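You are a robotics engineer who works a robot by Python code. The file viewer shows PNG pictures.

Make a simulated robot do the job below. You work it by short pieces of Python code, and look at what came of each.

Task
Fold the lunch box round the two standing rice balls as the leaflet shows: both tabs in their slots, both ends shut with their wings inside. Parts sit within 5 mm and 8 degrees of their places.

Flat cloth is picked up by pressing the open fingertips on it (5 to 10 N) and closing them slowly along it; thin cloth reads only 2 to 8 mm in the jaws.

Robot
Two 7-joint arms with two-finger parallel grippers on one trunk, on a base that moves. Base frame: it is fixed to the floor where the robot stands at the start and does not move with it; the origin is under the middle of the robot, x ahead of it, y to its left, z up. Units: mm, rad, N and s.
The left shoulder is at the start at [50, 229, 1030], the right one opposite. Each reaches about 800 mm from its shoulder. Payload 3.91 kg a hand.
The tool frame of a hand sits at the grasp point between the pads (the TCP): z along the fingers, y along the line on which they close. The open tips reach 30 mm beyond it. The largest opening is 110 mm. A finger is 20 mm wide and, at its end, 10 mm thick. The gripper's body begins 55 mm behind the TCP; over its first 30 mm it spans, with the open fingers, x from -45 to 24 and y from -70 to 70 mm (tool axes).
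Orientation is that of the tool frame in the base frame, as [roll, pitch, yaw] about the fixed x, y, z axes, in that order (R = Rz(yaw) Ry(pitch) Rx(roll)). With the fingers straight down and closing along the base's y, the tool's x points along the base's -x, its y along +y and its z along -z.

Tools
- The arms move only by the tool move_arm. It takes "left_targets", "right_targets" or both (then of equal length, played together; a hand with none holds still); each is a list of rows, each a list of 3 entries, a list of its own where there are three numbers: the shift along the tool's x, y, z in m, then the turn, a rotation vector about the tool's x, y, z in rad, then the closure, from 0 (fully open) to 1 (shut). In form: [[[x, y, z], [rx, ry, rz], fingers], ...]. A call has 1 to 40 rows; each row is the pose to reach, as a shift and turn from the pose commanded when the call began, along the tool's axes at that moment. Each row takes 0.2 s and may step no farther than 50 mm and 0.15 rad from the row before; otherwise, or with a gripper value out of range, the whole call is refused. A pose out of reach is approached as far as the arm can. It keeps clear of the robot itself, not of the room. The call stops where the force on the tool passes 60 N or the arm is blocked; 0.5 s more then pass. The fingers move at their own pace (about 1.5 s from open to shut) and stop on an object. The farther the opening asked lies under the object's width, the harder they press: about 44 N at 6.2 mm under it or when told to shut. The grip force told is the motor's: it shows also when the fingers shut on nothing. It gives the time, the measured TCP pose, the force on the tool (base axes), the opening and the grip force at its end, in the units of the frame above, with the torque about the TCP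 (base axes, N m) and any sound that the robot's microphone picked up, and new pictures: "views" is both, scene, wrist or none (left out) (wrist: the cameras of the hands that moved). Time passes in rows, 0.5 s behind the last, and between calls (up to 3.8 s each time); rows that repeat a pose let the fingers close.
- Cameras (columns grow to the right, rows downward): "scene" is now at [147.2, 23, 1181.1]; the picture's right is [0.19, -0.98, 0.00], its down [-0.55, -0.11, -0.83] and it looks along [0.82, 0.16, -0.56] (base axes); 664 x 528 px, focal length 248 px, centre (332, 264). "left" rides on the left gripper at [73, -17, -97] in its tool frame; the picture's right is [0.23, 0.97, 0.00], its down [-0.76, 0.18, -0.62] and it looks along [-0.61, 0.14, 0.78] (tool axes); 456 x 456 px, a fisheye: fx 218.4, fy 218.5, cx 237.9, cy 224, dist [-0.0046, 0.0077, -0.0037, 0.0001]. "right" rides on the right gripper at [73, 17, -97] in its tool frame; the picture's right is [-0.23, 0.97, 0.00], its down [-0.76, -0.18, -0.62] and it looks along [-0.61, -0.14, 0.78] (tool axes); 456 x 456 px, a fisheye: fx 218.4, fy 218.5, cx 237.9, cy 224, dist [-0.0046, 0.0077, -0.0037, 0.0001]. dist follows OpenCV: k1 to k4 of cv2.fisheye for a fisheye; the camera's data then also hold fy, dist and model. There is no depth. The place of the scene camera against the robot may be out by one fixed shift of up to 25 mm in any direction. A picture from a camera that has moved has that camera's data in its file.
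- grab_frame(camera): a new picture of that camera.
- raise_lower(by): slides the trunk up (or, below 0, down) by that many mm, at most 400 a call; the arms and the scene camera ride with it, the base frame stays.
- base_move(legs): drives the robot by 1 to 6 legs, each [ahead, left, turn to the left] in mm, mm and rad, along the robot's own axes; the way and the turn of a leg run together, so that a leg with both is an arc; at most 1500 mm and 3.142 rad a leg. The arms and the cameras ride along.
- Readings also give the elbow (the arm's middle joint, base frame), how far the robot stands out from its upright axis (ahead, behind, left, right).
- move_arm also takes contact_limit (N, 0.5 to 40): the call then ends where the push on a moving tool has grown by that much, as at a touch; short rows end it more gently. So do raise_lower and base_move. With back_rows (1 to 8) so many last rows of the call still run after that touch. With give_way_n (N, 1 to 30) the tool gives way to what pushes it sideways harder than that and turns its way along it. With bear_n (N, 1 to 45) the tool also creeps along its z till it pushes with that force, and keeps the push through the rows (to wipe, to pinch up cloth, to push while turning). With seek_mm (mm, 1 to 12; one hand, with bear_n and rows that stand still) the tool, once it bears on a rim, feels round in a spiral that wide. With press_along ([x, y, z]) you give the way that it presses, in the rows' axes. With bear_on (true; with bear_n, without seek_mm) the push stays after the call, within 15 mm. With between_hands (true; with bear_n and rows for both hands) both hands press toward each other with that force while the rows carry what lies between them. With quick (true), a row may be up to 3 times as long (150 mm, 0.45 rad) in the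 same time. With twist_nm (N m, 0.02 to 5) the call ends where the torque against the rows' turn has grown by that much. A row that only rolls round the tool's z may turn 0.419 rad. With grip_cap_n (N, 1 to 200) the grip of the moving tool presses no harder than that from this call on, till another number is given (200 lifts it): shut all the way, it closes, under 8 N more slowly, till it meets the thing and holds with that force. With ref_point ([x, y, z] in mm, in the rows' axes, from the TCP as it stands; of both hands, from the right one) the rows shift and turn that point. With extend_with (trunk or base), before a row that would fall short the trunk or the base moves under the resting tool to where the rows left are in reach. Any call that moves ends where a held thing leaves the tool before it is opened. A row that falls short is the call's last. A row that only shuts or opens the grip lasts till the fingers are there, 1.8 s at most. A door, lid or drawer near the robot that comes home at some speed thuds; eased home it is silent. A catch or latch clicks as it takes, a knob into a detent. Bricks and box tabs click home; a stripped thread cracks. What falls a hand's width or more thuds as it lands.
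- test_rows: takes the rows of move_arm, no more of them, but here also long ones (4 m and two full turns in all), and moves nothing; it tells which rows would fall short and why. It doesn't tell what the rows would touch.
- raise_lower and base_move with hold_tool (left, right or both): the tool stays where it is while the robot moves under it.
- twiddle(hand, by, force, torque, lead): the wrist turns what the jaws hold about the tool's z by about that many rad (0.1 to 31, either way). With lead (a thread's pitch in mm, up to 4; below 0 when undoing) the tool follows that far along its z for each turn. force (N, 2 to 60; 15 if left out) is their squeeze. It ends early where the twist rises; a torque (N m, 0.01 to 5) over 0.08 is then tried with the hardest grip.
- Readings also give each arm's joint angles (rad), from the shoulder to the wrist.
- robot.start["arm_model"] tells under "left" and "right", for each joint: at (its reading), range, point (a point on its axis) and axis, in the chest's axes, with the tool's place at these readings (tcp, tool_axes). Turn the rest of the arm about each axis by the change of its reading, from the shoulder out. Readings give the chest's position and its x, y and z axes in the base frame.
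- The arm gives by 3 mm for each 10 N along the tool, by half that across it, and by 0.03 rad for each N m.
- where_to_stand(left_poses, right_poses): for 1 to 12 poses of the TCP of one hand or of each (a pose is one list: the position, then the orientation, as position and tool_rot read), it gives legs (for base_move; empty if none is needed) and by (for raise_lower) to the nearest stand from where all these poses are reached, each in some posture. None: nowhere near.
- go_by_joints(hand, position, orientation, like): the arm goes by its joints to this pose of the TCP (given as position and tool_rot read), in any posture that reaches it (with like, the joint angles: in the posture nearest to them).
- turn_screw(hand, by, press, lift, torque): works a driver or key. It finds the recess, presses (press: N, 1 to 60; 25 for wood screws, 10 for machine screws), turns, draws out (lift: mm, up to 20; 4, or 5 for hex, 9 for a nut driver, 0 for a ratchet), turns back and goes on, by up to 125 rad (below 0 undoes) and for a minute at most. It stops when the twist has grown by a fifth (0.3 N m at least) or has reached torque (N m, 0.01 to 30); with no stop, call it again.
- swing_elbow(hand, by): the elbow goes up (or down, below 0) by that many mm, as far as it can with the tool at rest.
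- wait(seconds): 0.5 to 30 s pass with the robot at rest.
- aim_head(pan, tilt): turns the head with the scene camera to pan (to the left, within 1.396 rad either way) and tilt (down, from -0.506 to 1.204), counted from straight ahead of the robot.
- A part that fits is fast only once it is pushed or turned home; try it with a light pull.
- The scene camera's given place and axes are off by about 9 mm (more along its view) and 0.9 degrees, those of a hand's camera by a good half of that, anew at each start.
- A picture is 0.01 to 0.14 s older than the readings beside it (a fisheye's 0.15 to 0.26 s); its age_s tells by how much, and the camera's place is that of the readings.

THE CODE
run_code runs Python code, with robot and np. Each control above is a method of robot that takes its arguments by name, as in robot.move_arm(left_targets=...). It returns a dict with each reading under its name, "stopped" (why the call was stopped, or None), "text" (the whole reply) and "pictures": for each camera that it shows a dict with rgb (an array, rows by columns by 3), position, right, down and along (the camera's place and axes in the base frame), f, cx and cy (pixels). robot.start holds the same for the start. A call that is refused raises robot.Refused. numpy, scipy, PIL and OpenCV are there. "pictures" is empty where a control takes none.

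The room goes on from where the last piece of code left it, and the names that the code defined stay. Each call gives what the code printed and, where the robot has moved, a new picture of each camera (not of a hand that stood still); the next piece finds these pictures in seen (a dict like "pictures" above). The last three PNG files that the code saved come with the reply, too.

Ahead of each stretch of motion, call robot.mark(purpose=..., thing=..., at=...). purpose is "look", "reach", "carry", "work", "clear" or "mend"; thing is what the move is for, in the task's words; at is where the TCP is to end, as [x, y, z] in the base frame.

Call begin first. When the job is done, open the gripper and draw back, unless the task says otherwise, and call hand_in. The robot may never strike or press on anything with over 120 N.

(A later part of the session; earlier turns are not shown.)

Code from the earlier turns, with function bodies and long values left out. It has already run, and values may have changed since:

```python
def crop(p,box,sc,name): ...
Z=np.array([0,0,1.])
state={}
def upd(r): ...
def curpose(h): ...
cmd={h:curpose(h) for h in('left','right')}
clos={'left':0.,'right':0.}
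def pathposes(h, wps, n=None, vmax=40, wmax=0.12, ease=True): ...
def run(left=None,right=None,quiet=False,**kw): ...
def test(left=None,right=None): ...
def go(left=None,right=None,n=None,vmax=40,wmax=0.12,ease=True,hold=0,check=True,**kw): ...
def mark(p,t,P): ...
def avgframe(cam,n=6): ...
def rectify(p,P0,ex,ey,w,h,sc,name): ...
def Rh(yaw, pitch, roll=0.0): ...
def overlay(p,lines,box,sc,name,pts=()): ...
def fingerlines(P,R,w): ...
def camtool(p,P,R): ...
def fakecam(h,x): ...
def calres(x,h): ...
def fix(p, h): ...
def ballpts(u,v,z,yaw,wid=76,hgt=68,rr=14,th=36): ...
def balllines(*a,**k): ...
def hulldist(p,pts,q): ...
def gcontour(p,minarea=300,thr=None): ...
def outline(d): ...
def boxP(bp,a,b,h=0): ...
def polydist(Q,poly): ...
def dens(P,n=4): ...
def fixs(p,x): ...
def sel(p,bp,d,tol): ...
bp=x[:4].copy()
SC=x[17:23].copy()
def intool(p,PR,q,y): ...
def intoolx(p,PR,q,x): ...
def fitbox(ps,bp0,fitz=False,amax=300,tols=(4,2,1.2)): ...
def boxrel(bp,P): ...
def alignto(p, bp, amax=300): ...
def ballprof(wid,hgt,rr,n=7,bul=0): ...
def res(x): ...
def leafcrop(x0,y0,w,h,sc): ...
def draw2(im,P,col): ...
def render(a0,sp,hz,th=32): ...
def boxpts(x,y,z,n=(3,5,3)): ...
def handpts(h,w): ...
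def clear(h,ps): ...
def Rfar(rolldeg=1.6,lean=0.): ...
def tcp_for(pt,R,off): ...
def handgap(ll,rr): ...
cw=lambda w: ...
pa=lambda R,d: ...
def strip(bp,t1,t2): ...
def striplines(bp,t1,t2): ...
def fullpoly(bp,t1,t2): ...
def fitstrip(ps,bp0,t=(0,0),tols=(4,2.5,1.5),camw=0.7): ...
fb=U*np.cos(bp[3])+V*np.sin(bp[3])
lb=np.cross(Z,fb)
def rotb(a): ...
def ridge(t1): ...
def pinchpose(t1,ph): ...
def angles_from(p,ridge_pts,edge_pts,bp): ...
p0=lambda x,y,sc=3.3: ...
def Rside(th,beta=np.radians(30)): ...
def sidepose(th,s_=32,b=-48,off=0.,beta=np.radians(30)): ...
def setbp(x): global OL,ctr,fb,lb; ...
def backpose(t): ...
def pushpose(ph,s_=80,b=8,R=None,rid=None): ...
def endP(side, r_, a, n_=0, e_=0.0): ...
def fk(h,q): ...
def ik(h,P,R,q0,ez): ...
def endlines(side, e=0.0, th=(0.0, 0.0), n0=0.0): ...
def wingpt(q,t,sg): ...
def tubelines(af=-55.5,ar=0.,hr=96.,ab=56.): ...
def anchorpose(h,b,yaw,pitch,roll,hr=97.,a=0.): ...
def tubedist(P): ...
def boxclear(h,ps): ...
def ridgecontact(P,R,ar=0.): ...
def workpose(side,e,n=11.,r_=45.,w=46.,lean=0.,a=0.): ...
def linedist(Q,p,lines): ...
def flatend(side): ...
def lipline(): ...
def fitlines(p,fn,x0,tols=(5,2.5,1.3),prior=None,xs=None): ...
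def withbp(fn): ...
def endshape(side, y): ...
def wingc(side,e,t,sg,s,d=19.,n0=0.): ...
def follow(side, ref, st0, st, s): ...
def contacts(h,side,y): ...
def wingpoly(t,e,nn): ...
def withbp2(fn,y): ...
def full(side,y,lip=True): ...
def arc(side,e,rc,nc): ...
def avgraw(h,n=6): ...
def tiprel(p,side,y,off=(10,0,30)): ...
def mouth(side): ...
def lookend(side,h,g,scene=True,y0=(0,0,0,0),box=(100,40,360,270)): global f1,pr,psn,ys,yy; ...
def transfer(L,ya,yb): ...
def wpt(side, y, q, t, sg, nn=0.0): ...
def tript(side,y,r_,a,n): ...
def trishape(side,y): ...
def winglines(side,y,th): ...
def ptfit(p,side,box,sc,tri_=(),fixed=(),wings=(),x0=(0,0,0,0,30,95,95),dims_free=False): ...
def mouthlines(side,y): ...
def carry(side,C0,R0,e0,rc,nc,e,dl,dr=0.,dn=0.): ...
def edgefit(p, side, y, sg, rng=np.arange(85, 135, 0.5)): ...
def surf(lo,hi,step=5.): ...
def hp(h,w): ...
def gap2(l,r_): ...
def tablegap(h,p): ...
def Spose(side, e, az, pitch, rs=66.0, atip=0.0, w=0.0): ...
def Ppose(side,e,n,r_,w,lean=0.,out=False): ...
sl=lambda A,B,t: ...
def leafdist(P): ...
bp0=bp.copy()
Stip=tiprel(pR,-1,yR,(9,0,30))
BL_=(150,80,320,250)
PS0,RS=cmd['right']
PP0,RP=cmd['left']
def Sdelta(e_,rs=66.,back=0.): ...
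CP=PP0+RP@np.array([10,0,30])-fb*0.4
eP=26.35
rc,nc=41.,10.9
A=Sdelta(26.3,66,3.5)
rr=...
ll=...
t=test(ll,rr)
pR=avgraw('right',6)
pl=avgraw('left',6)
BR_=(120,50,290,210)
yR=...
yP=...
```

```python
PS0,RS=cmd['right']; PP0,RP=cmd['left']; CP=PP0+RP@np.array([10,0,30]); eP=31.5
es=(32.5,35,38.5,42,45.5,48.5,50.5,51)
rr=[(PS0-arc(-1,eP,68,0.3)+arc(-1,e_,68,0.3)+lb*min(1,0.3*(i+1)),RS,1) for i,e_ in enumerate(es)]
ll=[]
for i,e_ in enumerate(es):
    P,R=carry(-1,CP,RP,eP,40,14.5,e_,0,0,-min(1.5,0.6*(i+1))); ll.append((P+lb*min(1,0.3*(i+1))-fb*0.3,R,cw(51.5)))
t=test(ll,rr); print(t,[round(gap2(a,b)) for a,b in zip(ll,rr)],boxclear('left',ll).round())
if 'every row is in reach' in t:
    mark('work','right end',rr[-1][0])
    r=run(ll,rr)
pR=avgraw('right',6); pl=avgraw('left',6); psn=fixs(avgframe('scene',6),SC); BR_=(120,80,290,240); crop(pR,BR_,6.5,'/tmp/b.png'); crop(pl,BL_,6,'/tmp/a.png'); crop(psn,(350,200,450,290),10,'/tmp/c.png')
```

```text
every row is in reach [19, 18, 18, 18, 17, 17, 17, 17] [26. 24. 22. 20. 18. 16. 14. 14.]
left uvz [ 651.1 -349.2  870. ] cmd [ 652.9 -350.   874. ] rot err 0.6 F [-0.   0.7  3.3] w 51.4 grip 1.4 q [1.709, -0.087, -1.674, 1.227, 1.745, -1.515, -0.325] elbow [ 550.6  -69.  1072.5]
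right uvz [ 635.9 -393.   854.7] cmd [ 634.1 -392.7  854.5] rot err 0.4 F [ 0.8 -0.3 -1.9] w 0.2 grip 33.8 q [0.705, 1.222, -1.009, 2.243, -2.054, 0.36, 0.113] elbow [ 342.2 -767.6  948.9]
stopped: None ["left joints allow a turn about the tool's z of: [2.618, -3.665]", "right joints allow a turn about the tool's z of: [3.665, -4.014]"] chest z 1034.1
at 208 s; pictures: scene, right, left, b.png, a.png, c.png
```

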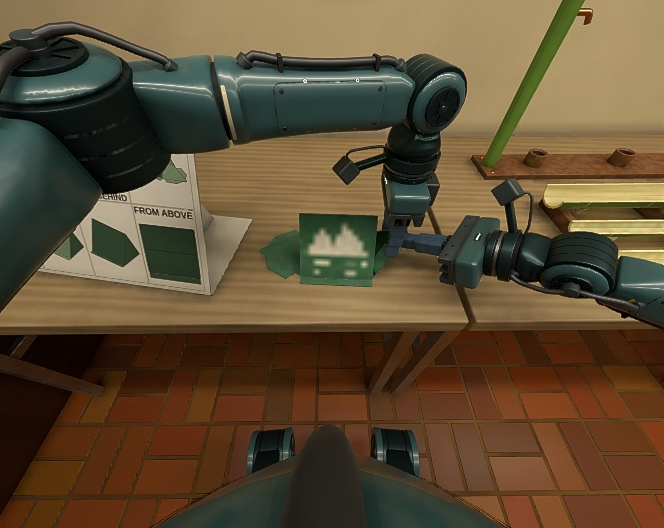

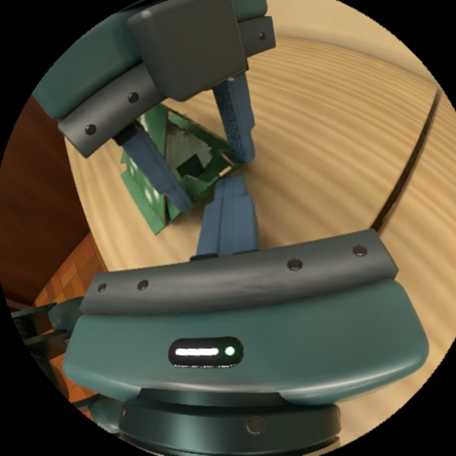

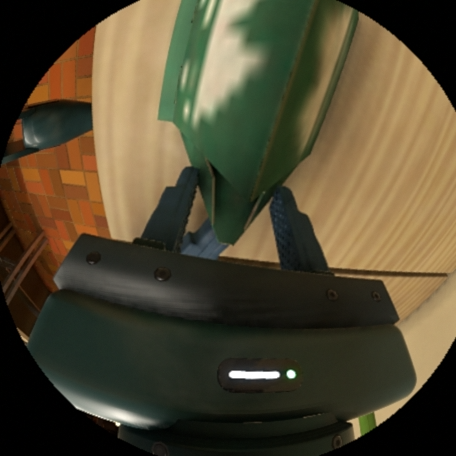

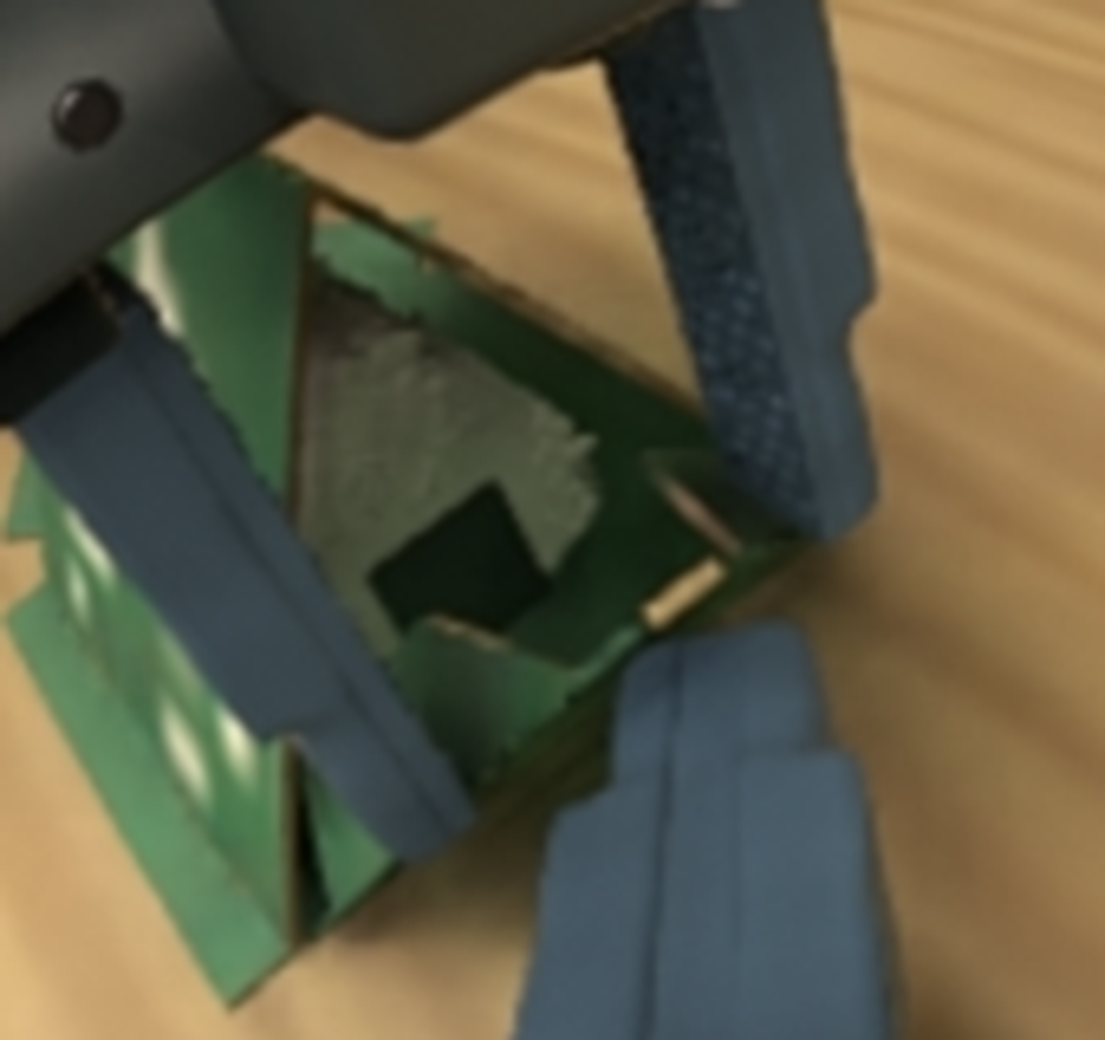

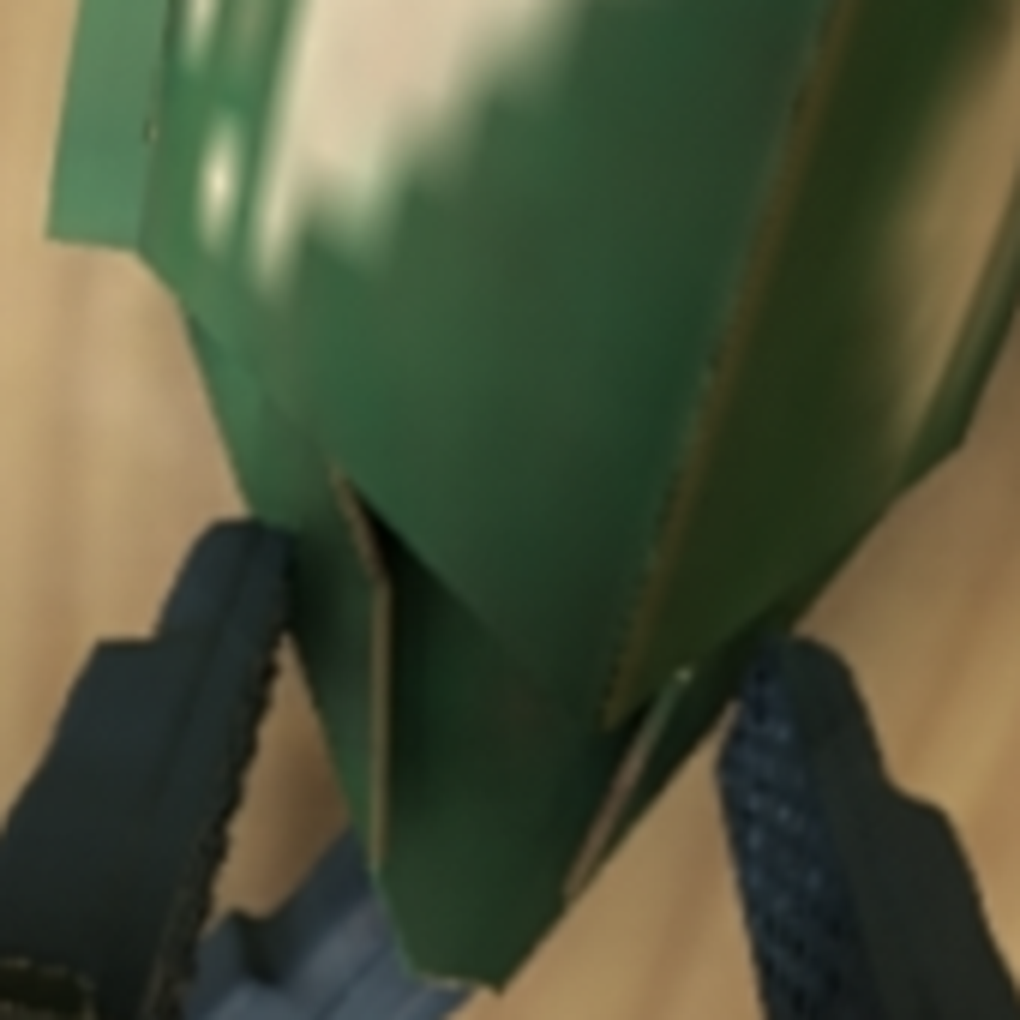

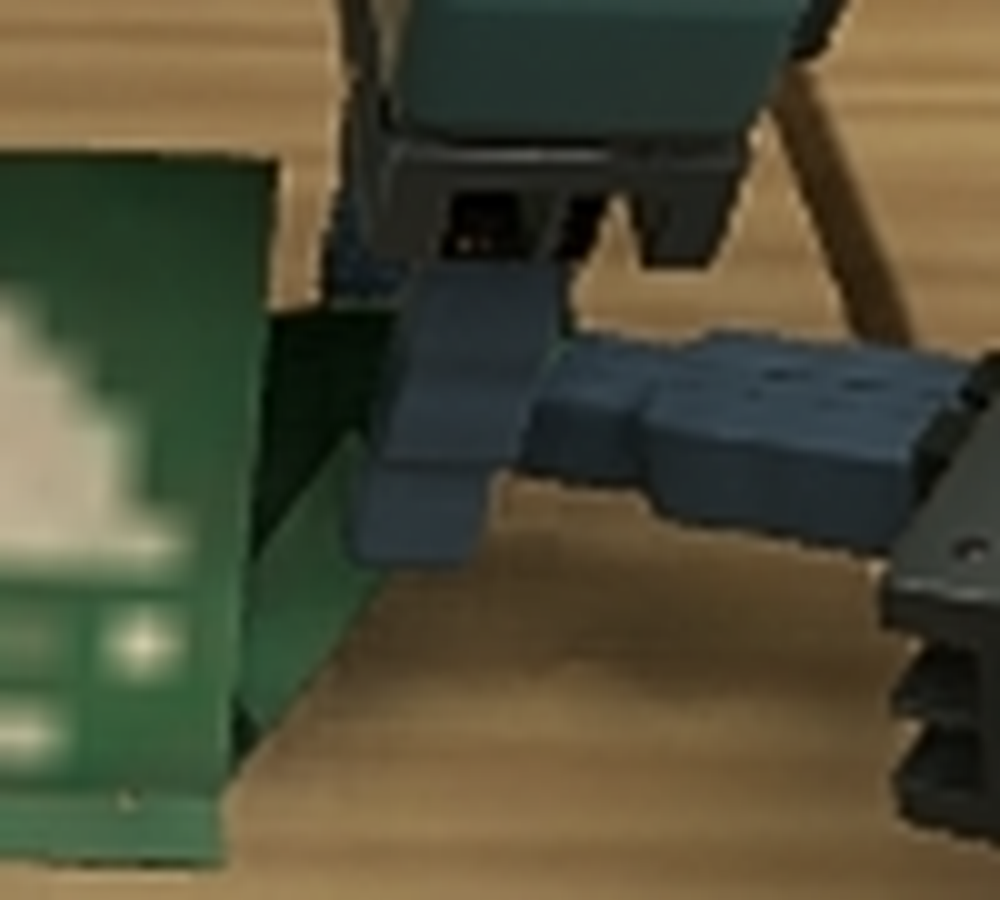

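```python
yR=ptfit(pR,-1,BR_,6.5,tri_=[((84.7,-4.4,0),(648,620)),((84.7,4.4,0),(721,567))],fixed=[((-55.3,-61.4,0),(292,940)),((0,-61.4,94.8),(310,182)),((-69.5,-61.4,-1),(232,1003)),((-69.5,61.4,-1),(7,620))],
  wings=[(1,(39.3,63.4),(645,457)),(1,(10.3,74.6),(742,548)),(-1,(39.3,63.4),(430,620))],x0=(-1,6,-2,0,48,112,112))
print('S corner',tiprel(pR,-1,yR,(9,-9,30)))
yP=ptfit(pl,-1,BL_,6,tri_=[((84.7,-4.4,1),(413,973)),((84.7,4.4,1),(503,990))],fixed=[((-69.5,-61.4,0),(47,238)),((-56.5,-61.4,0),(140,248)),((0,-61.4,95.8),(607,728)),((56.3,-61.4,-0.5),(963,445))],
  wings=[(-1,(39.3,63.4),(385,585)),(-1,(10.3,74.6),(376,865)),(1,(10.3,74.6),(568,893)),(1,(39.3,63.4),(685,672))],x0=(-1,-0,-2,0,48,112,112))
for y_ in (yR,yP):
    old=bp.copy(); print([boxrel(bp0+np.array([*y_[:3],np.radians(y_[3])]),wpt(-1,y_,(60,26.7),y_[5 if sg<0 else 6],sg)).round(1) for sg in(-1,1)])
overlay(pR,trishape(-1,yR)+winglines(-1,yR,{-1:yR[5],1:yR[6]})+mouthlines(-1,yR),BR_,6.5,'/tmp/b.png');
```

```text
[ -0.9   6.8  -1.1  -0.1  50.9 113.4 111.6] res [[0.0, 0.0], [-0.1, -0.3], [0.7, -0.1], [0.3, 0.1], [-0.5, 0.2], [-0.3, -0.1], [-0.5, -0.3], [0.3, 0.8], [-0.0, -0.4]] {'a': 3.3, 'x': 48.5, 'h': 51.7, 'r': 70.7, 'n': -5.0, 'lean': 49.3, 'yaxis': [-32.5, 0.1]}
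S corner {'a': -4.4, 'x': 43.7, 'h': 50.7, 'r': 66.9, 'n': -1.9, 'lean': 49.3, 'yaxis': [-32.5, 0.1]}
[ -1.    1.1  -3.1  -0.3  50.5 113.7 110.4] res [[0.6, -0.3], [-1.1, -0.7], [0.8, -0.4], [0.8, 0.1], [-1.0, -0.5], [0.4, -0.2], [0.1, 0.8], [0.4, 1.1], [-1.0, 2.3], [1.1, -1.9]] {'a': -0.4, 'x': 16.0, 'h': 41.6, 'r': 42.3, 'n': 14.1, 'lean': 0.4, 'yaxis': [0.4, -0.5]}
[array([-37. , -56.3,  20.4]), array([ 37.4, -56.3,  20.8])]
[array([-36.9, -56.4,  20.4]), array([ 37.8, -56.4,  21. ])]
at 208 s; pictures: b.png
```

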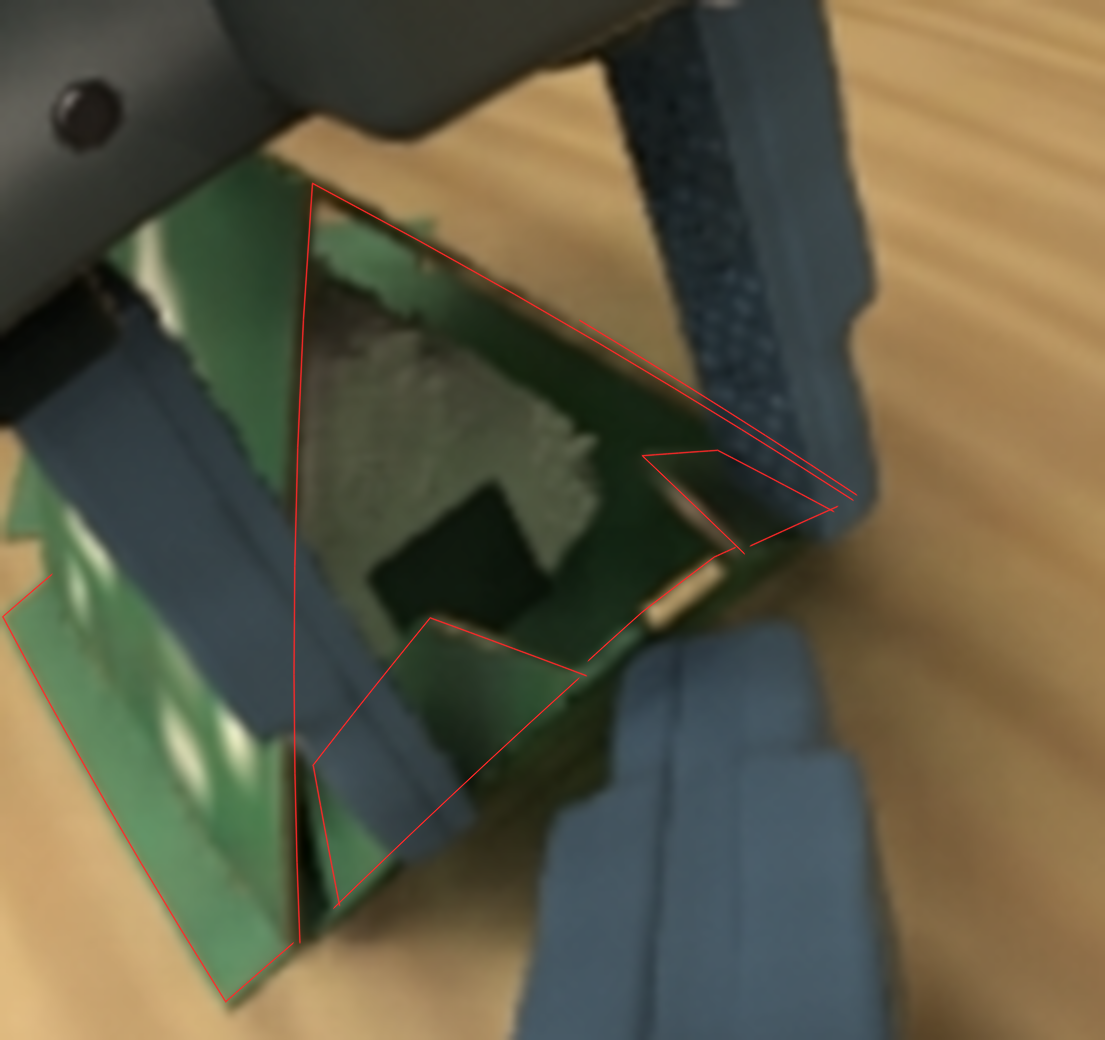

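```python
PP0,RP=cmd['left']; CP=PP0+RP@np.array([10,0,30])
# the corner CP stands at a=-0.4, x=16, h=41 in the box's frame
def Pat(a,b,h): return CP+fb*(a+0.4)+lb*(b+10+77.4)+Z*(h-41)-RP@np.array([10,0,30])
clos['left']=cw(68)
ll=[(PP0,RP,cw(68))]+pathposes('left',[(Pat(0,-87,72),RP,cw(68)),(Pat(0,-78,106),RP,cw(45)),(Pat(0,-48,114),RP,cw(10)),(Pat(0,-22,104),RP,1.)],n=8)
clos['left']=cw(51.5)
t=test(ll); print(t,[round(gap2(a,(*cmd['right'],1))) for a in ll],boxclear('left',ll).round(),[round(110*(1-a[2])) for a in ll])
if 'every row is in reach' in t:
    mark('reach','lunch box ridge',ll[-1][0])
    r=run(ll+[ll[-1]],None,grip_cap_n=200)
pR=avgraw('right',6); pl=avgraw('left',6); crop(pR,BR_,6.5,'/tmp/b.png')
```

```text
every row is in reach [22, 22, 23, 34, 45, 62, 78, 84, 87] [14. 15. 19. 23. 24. 19. 18. 14.  8.] [68, 68, 68, 60, 47, 27, 9, 4, 0]
left uvz [ 655.8 -282.3  930.5] cmd [ 656.5 -284.7  937. ] rot err 0.4 F [-0.1 -0.7 -0.4] w 0.1 grip 33.9 q [1.792, 0.122, -1.599, 1.4, 1.798, -1.611, -0.349] elbow [ 549.    -5.5 1105.3]
stopped: None ["left joints allow a turn about the tool's z of: [2.618, -3.84]"] chest z 1036.3
at 211 s; pictures: scene, left, b.png
```

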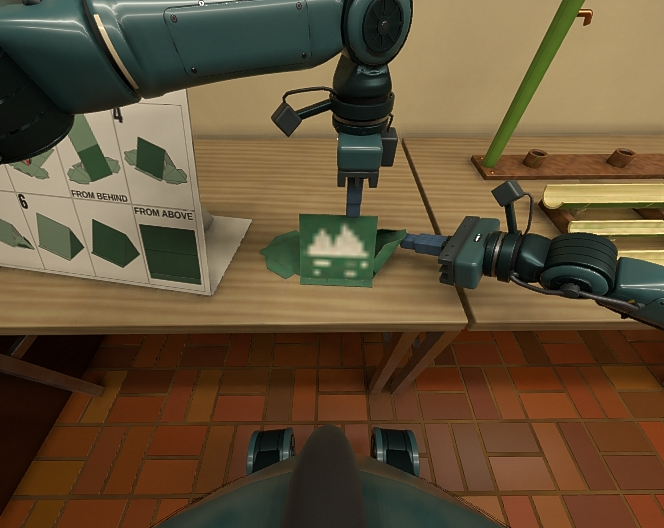

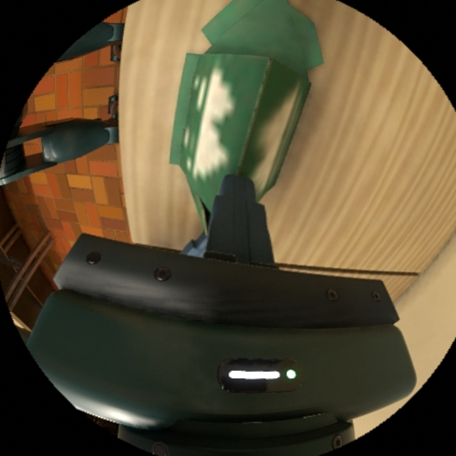

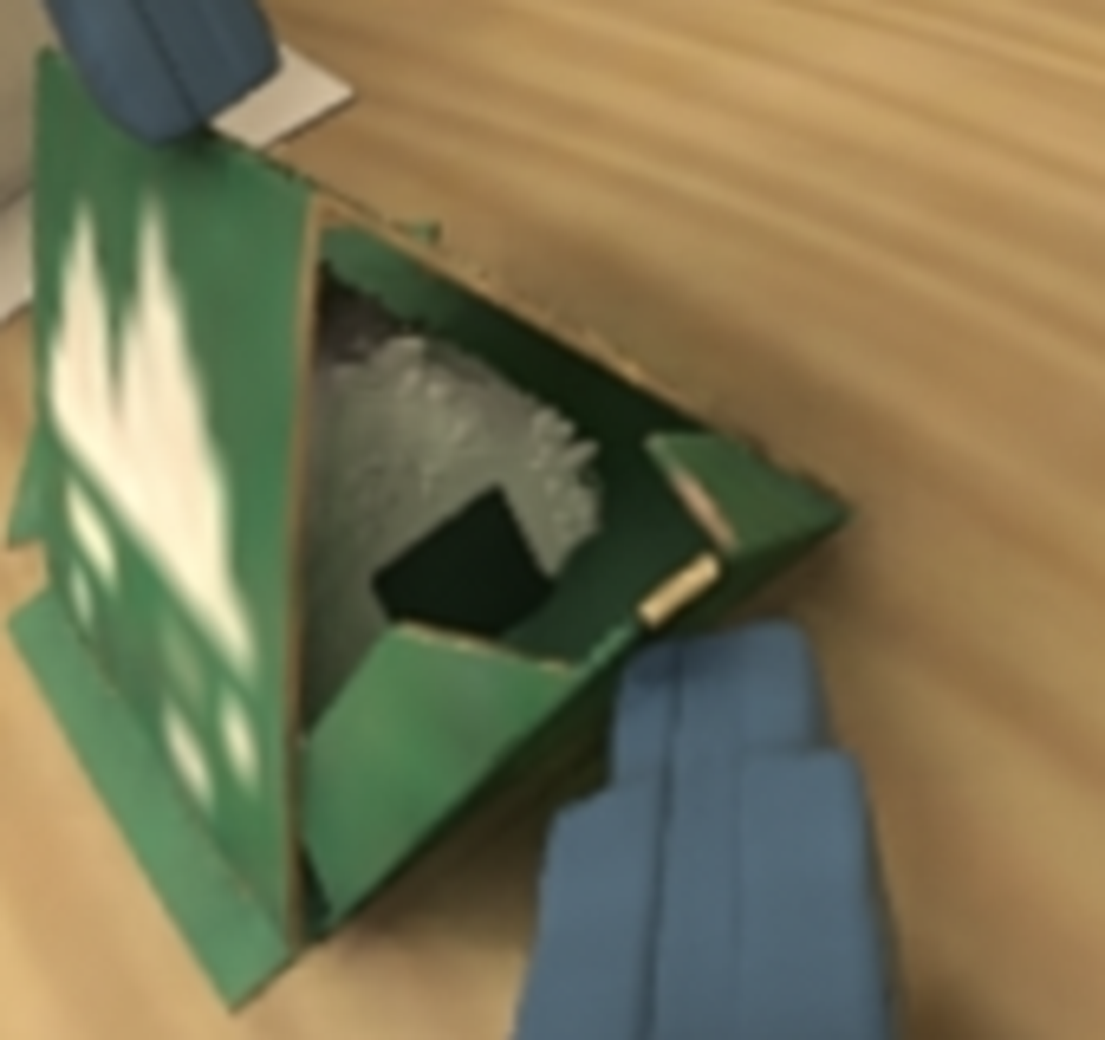

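```python
PP0,RP=cmd['left']
mark('work','lunch box ridge',PP0-Z*6)
r=run([(PP0-Z*d,RP,1) for d in (2.5,4,4,4,4)],None,bear_n=10,bear_on=True)
PS0,RS=cmd['right']; eP=51.
rr=[(PS0-arc(-1,eP,67,-1)+arc(-1,e_,67,-1),RS,1) for e_ in (53,57,62,67,72,77,81,85,88,90)]
t=test(None,rr); print(t,[round(gap2((*curpose('left'),1),b)) for b in rr],boxclear('right',rr).round())
if 'every row is in reach' in t and state['left_ft_force'][2]>5:
    mark('work','right end',rr[-1][0])
    r=run(None,rr,contact_limit=6); print([k for k in r if 'hear' in k], r.get('heard'))
pR=avgraw('right',6); psn=fixs(avgframe('scene',6),SC); BR_=(130,110,300,270); crop(pR,BR_,6.5,'/tmp/b.png'); crop(psn,(350,200,450,290),10,'/tmp/c.png')
```

```text
left uvz [ 655.9 -283.7  928.1] cmd [ 655.9 -283.7  928.1] rot err 0.0 F [0.8 0.4 9.4] w 0.1 grip 34.3 q [1.787, 0.119, -1.599, 1.398, 1.791, -1.609, -0.347] elbow [ 550.4   -4.3 1103. ]
stopped: None ["left joints allow a turn about the tool's z of: [2.618, -3.84]"] chest z 1036.3
every row is in reach [80, 75, 70, 64, 58, 53, 49, 45, 42, 40] [34. 30. 25. 20. 15.  9.  4. -0. -4. -6.]
right uvz [ 636.8 -354.4  872. ] cmd [ 636.8 -354.4  872. ] rot err 0.0 F [ 0.4 -2.4 -0.6] w 0.2 grip 34.2 q [0.695, 1.072, -0.937, 2.274, -2.238, 0.531, 0.284] elbow [ 366.2 -742.6  918.1]
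stopped: stopped in row 10 (right hand): the force on the tool changed by as much as was asked; the commanded pose now lies on the row's line, as far along as the tool got ["right joints allow a turn about the tool's z of: [3.491, -4.014]", "stopped in row 10 (right hand): the force on the tool changed by as much as was asked; the commanded pose now lies on the row's line, as far along as the tool got"] chest z 1036.3
[] None
at 215 s; pictures: scene, right, b.png, c.png
```

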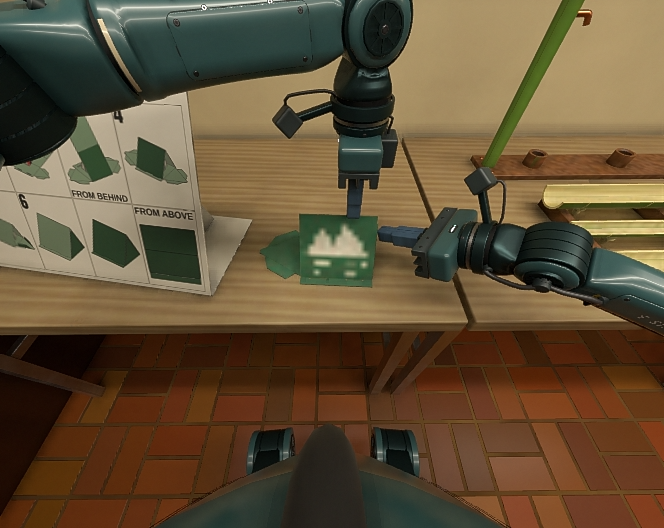

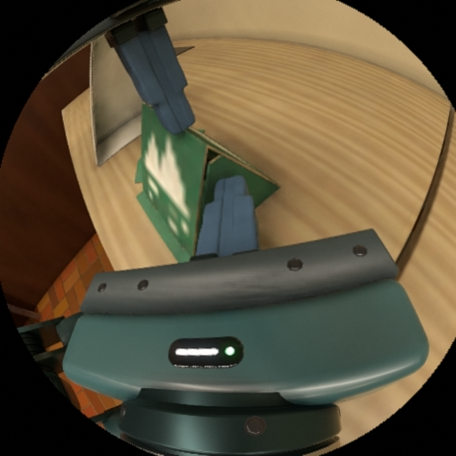

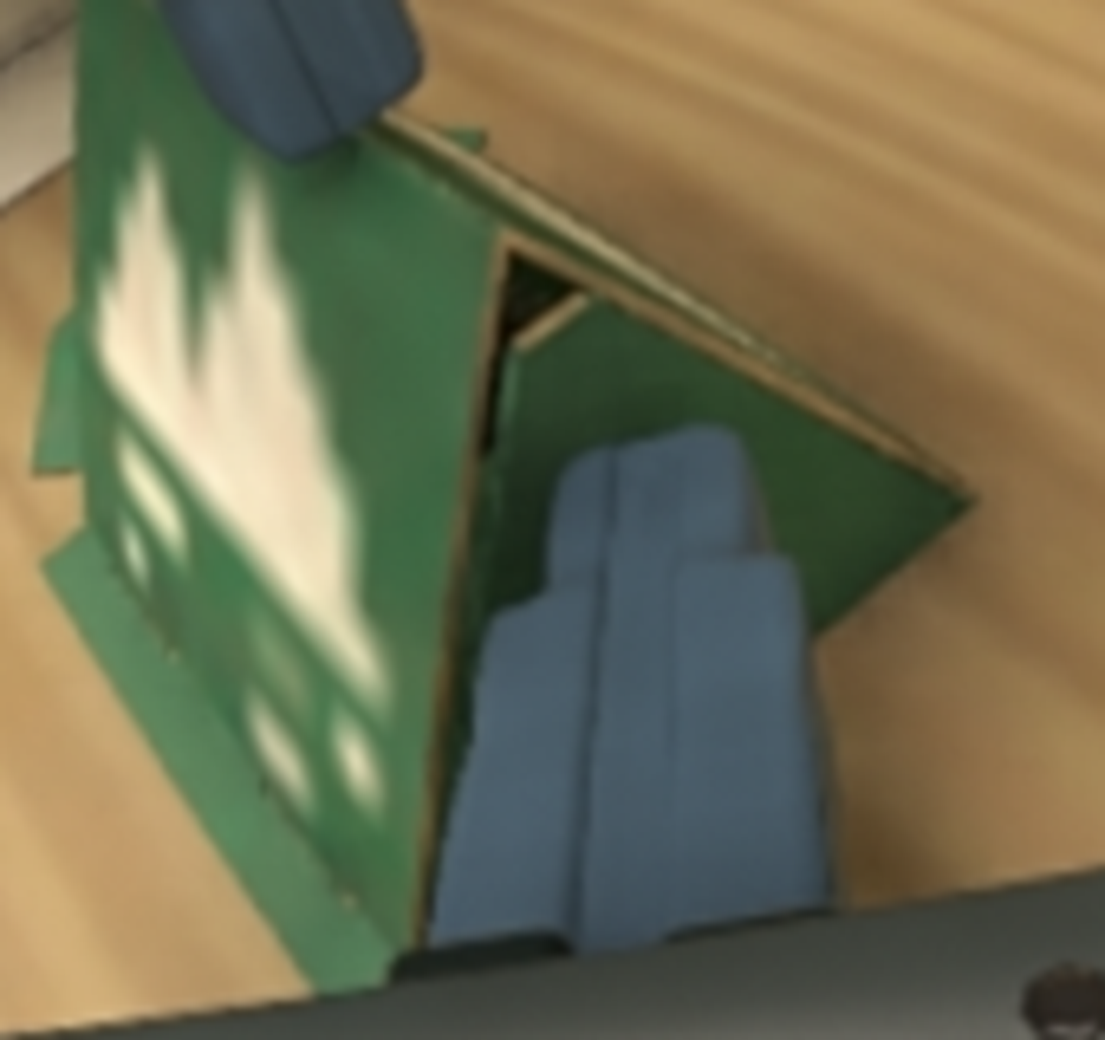

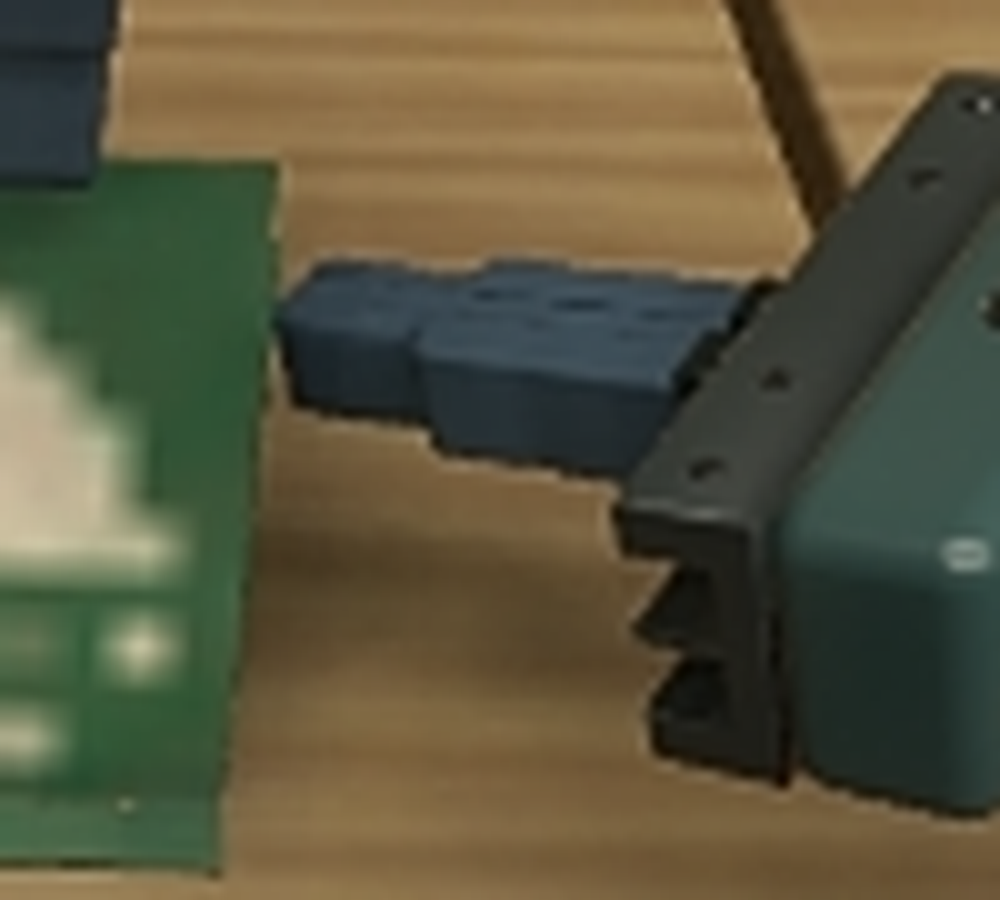

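```python
yR=ptfit(pR,-1,BR_,6.5,tri_=[((84.7,-4.4,-1),(517,353)),((84.7,4.4,-1),(598,297))],fixed=[((56.3,-61.4,-0.5),(975,500)),((0,-61.4,94.8),(508,240)),((-69.5,61.4,-1),(42,568)),((-60,88.1,0),(33,472))],x0=(-1,7,-2,0,88,92,92))
print('S corner',tiprel(pR,-1,yR,(9,-9,30)),state['left_ft_force'],state['right_ft_force'])
def outerface(side,y): return [[tript(side,y,r_,a,-1) for r_,a in ((0,-53.5),(84.7,-4.4),(84.7,4.4),(0,53.5),(0,-53.5))]]
overlay(pR,outerface(-1,yR)+mouthlines(-1,yR)+withbp2(lambda:[lipline()],yR),BR_,6.5,'/tmp/b.png');
```

```text
[-0.7  5.6 -2.9  0.1 88.9 92.  92. ] res [[0.4, 0.2], [-1.2, 0.8], [1.2, -1.3], [-0.4, -0.7], [0.6, 0.8], [0.7, 0.1]] {'a': 2.3, 'x': 8.6, 'h': 69.0, 'r': 69.2, 'n': -7.3, 'lean': 49.2, 'yaxis': [-32.6, 0.0]}
S corner {'a': -5.3, 'x': 3.8, 'h': 68.1, 'r': 68.2, 'n': -2.5, 'lean': 49.2, 'yaxis': [-32.6, 0.0]} [-0.5, 0.8, 10.7] [1.3, -2.1, -0.6]
at 215 s; pictures: b.png
```

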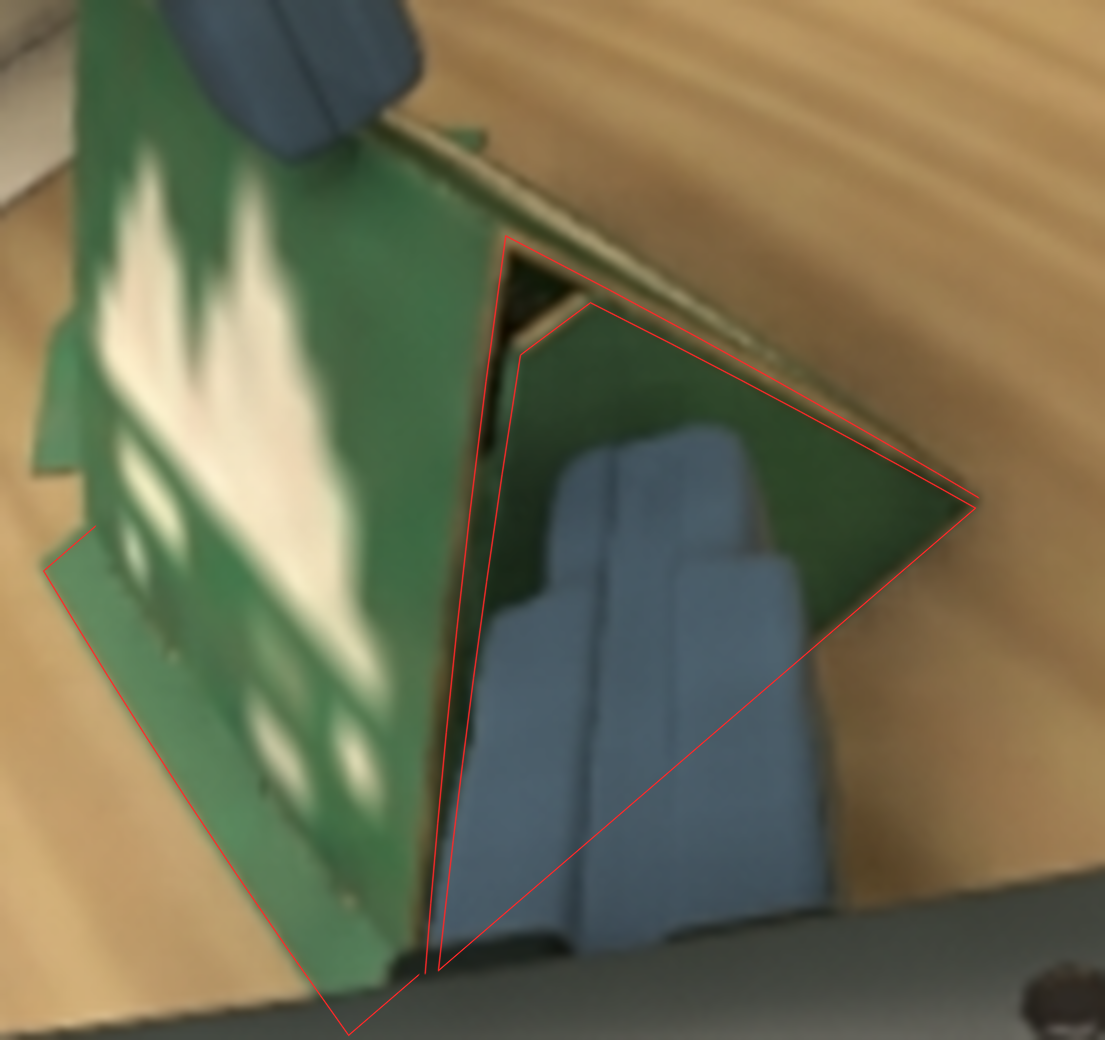

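```python
PS0,RS=cmd['right']
mark('work','right end',PS0+lb*2.2)
r=run(None,[(PS0+lb*d,RS,1) for d in (0.8,1.6,2.2)],contact_limit=6); print(r.get('heard'))
pR=avgraw('right',6); crop(pR,BR_,6.5,'/tmp/a.png')
PS0,RS=cmd['right']
rr=[(PS0-lb*d-fb*d*0.3+Z*d*0.3,RS,1) for d in (2,7,15,22,25)]
mark('clear','right end',rr[-1][0])
r=run(None,rr); print(r.get('heard'))
pR=avgraw('right',6); psn=fixs(avgframe('scene',6),SC); BR_=(110,100,280,260); crop(pR,BR_,6.5,'/tmp/b.png'); crop(psn,(350,200,450,290),10,'/tmp/c.png')
```

```text
right uvz [ 635.8 -352.6  871.1] cmd [ 636.9 -352.2  872. ] rot err 0.1 F [-1.4 -4.3  1.5] w 0.2 grip 33.2 q [0.693, 1.066, -0.935, 2.272, -2.243, 0.531, 0.286] elbow [ 369.7 -745.5  918.2]
stopped: None ["right joints allow a turn about the tool's z of: [3.491, -4.014]"] chest z 1036.4
None
right uvz [ 628.3 -378.2  877.4] cmd [ 628.2 -376.8  879.5] rot err 0.3 F [ 0.3 -0.1 -0.8] w 0.2 grip 33.8 q [0.695, 1.182, -0.934, 2.297, -2.128, 0.459, 0.218] elbow [ 347.3 -760.2  943.3]
stopped: None ["right joints allow a turn about the tool's z of: [3.491, -4.014]"] chest z 1036.3
None
at 218 s; pictures: scene, right, a.png, b.png, c.png
```

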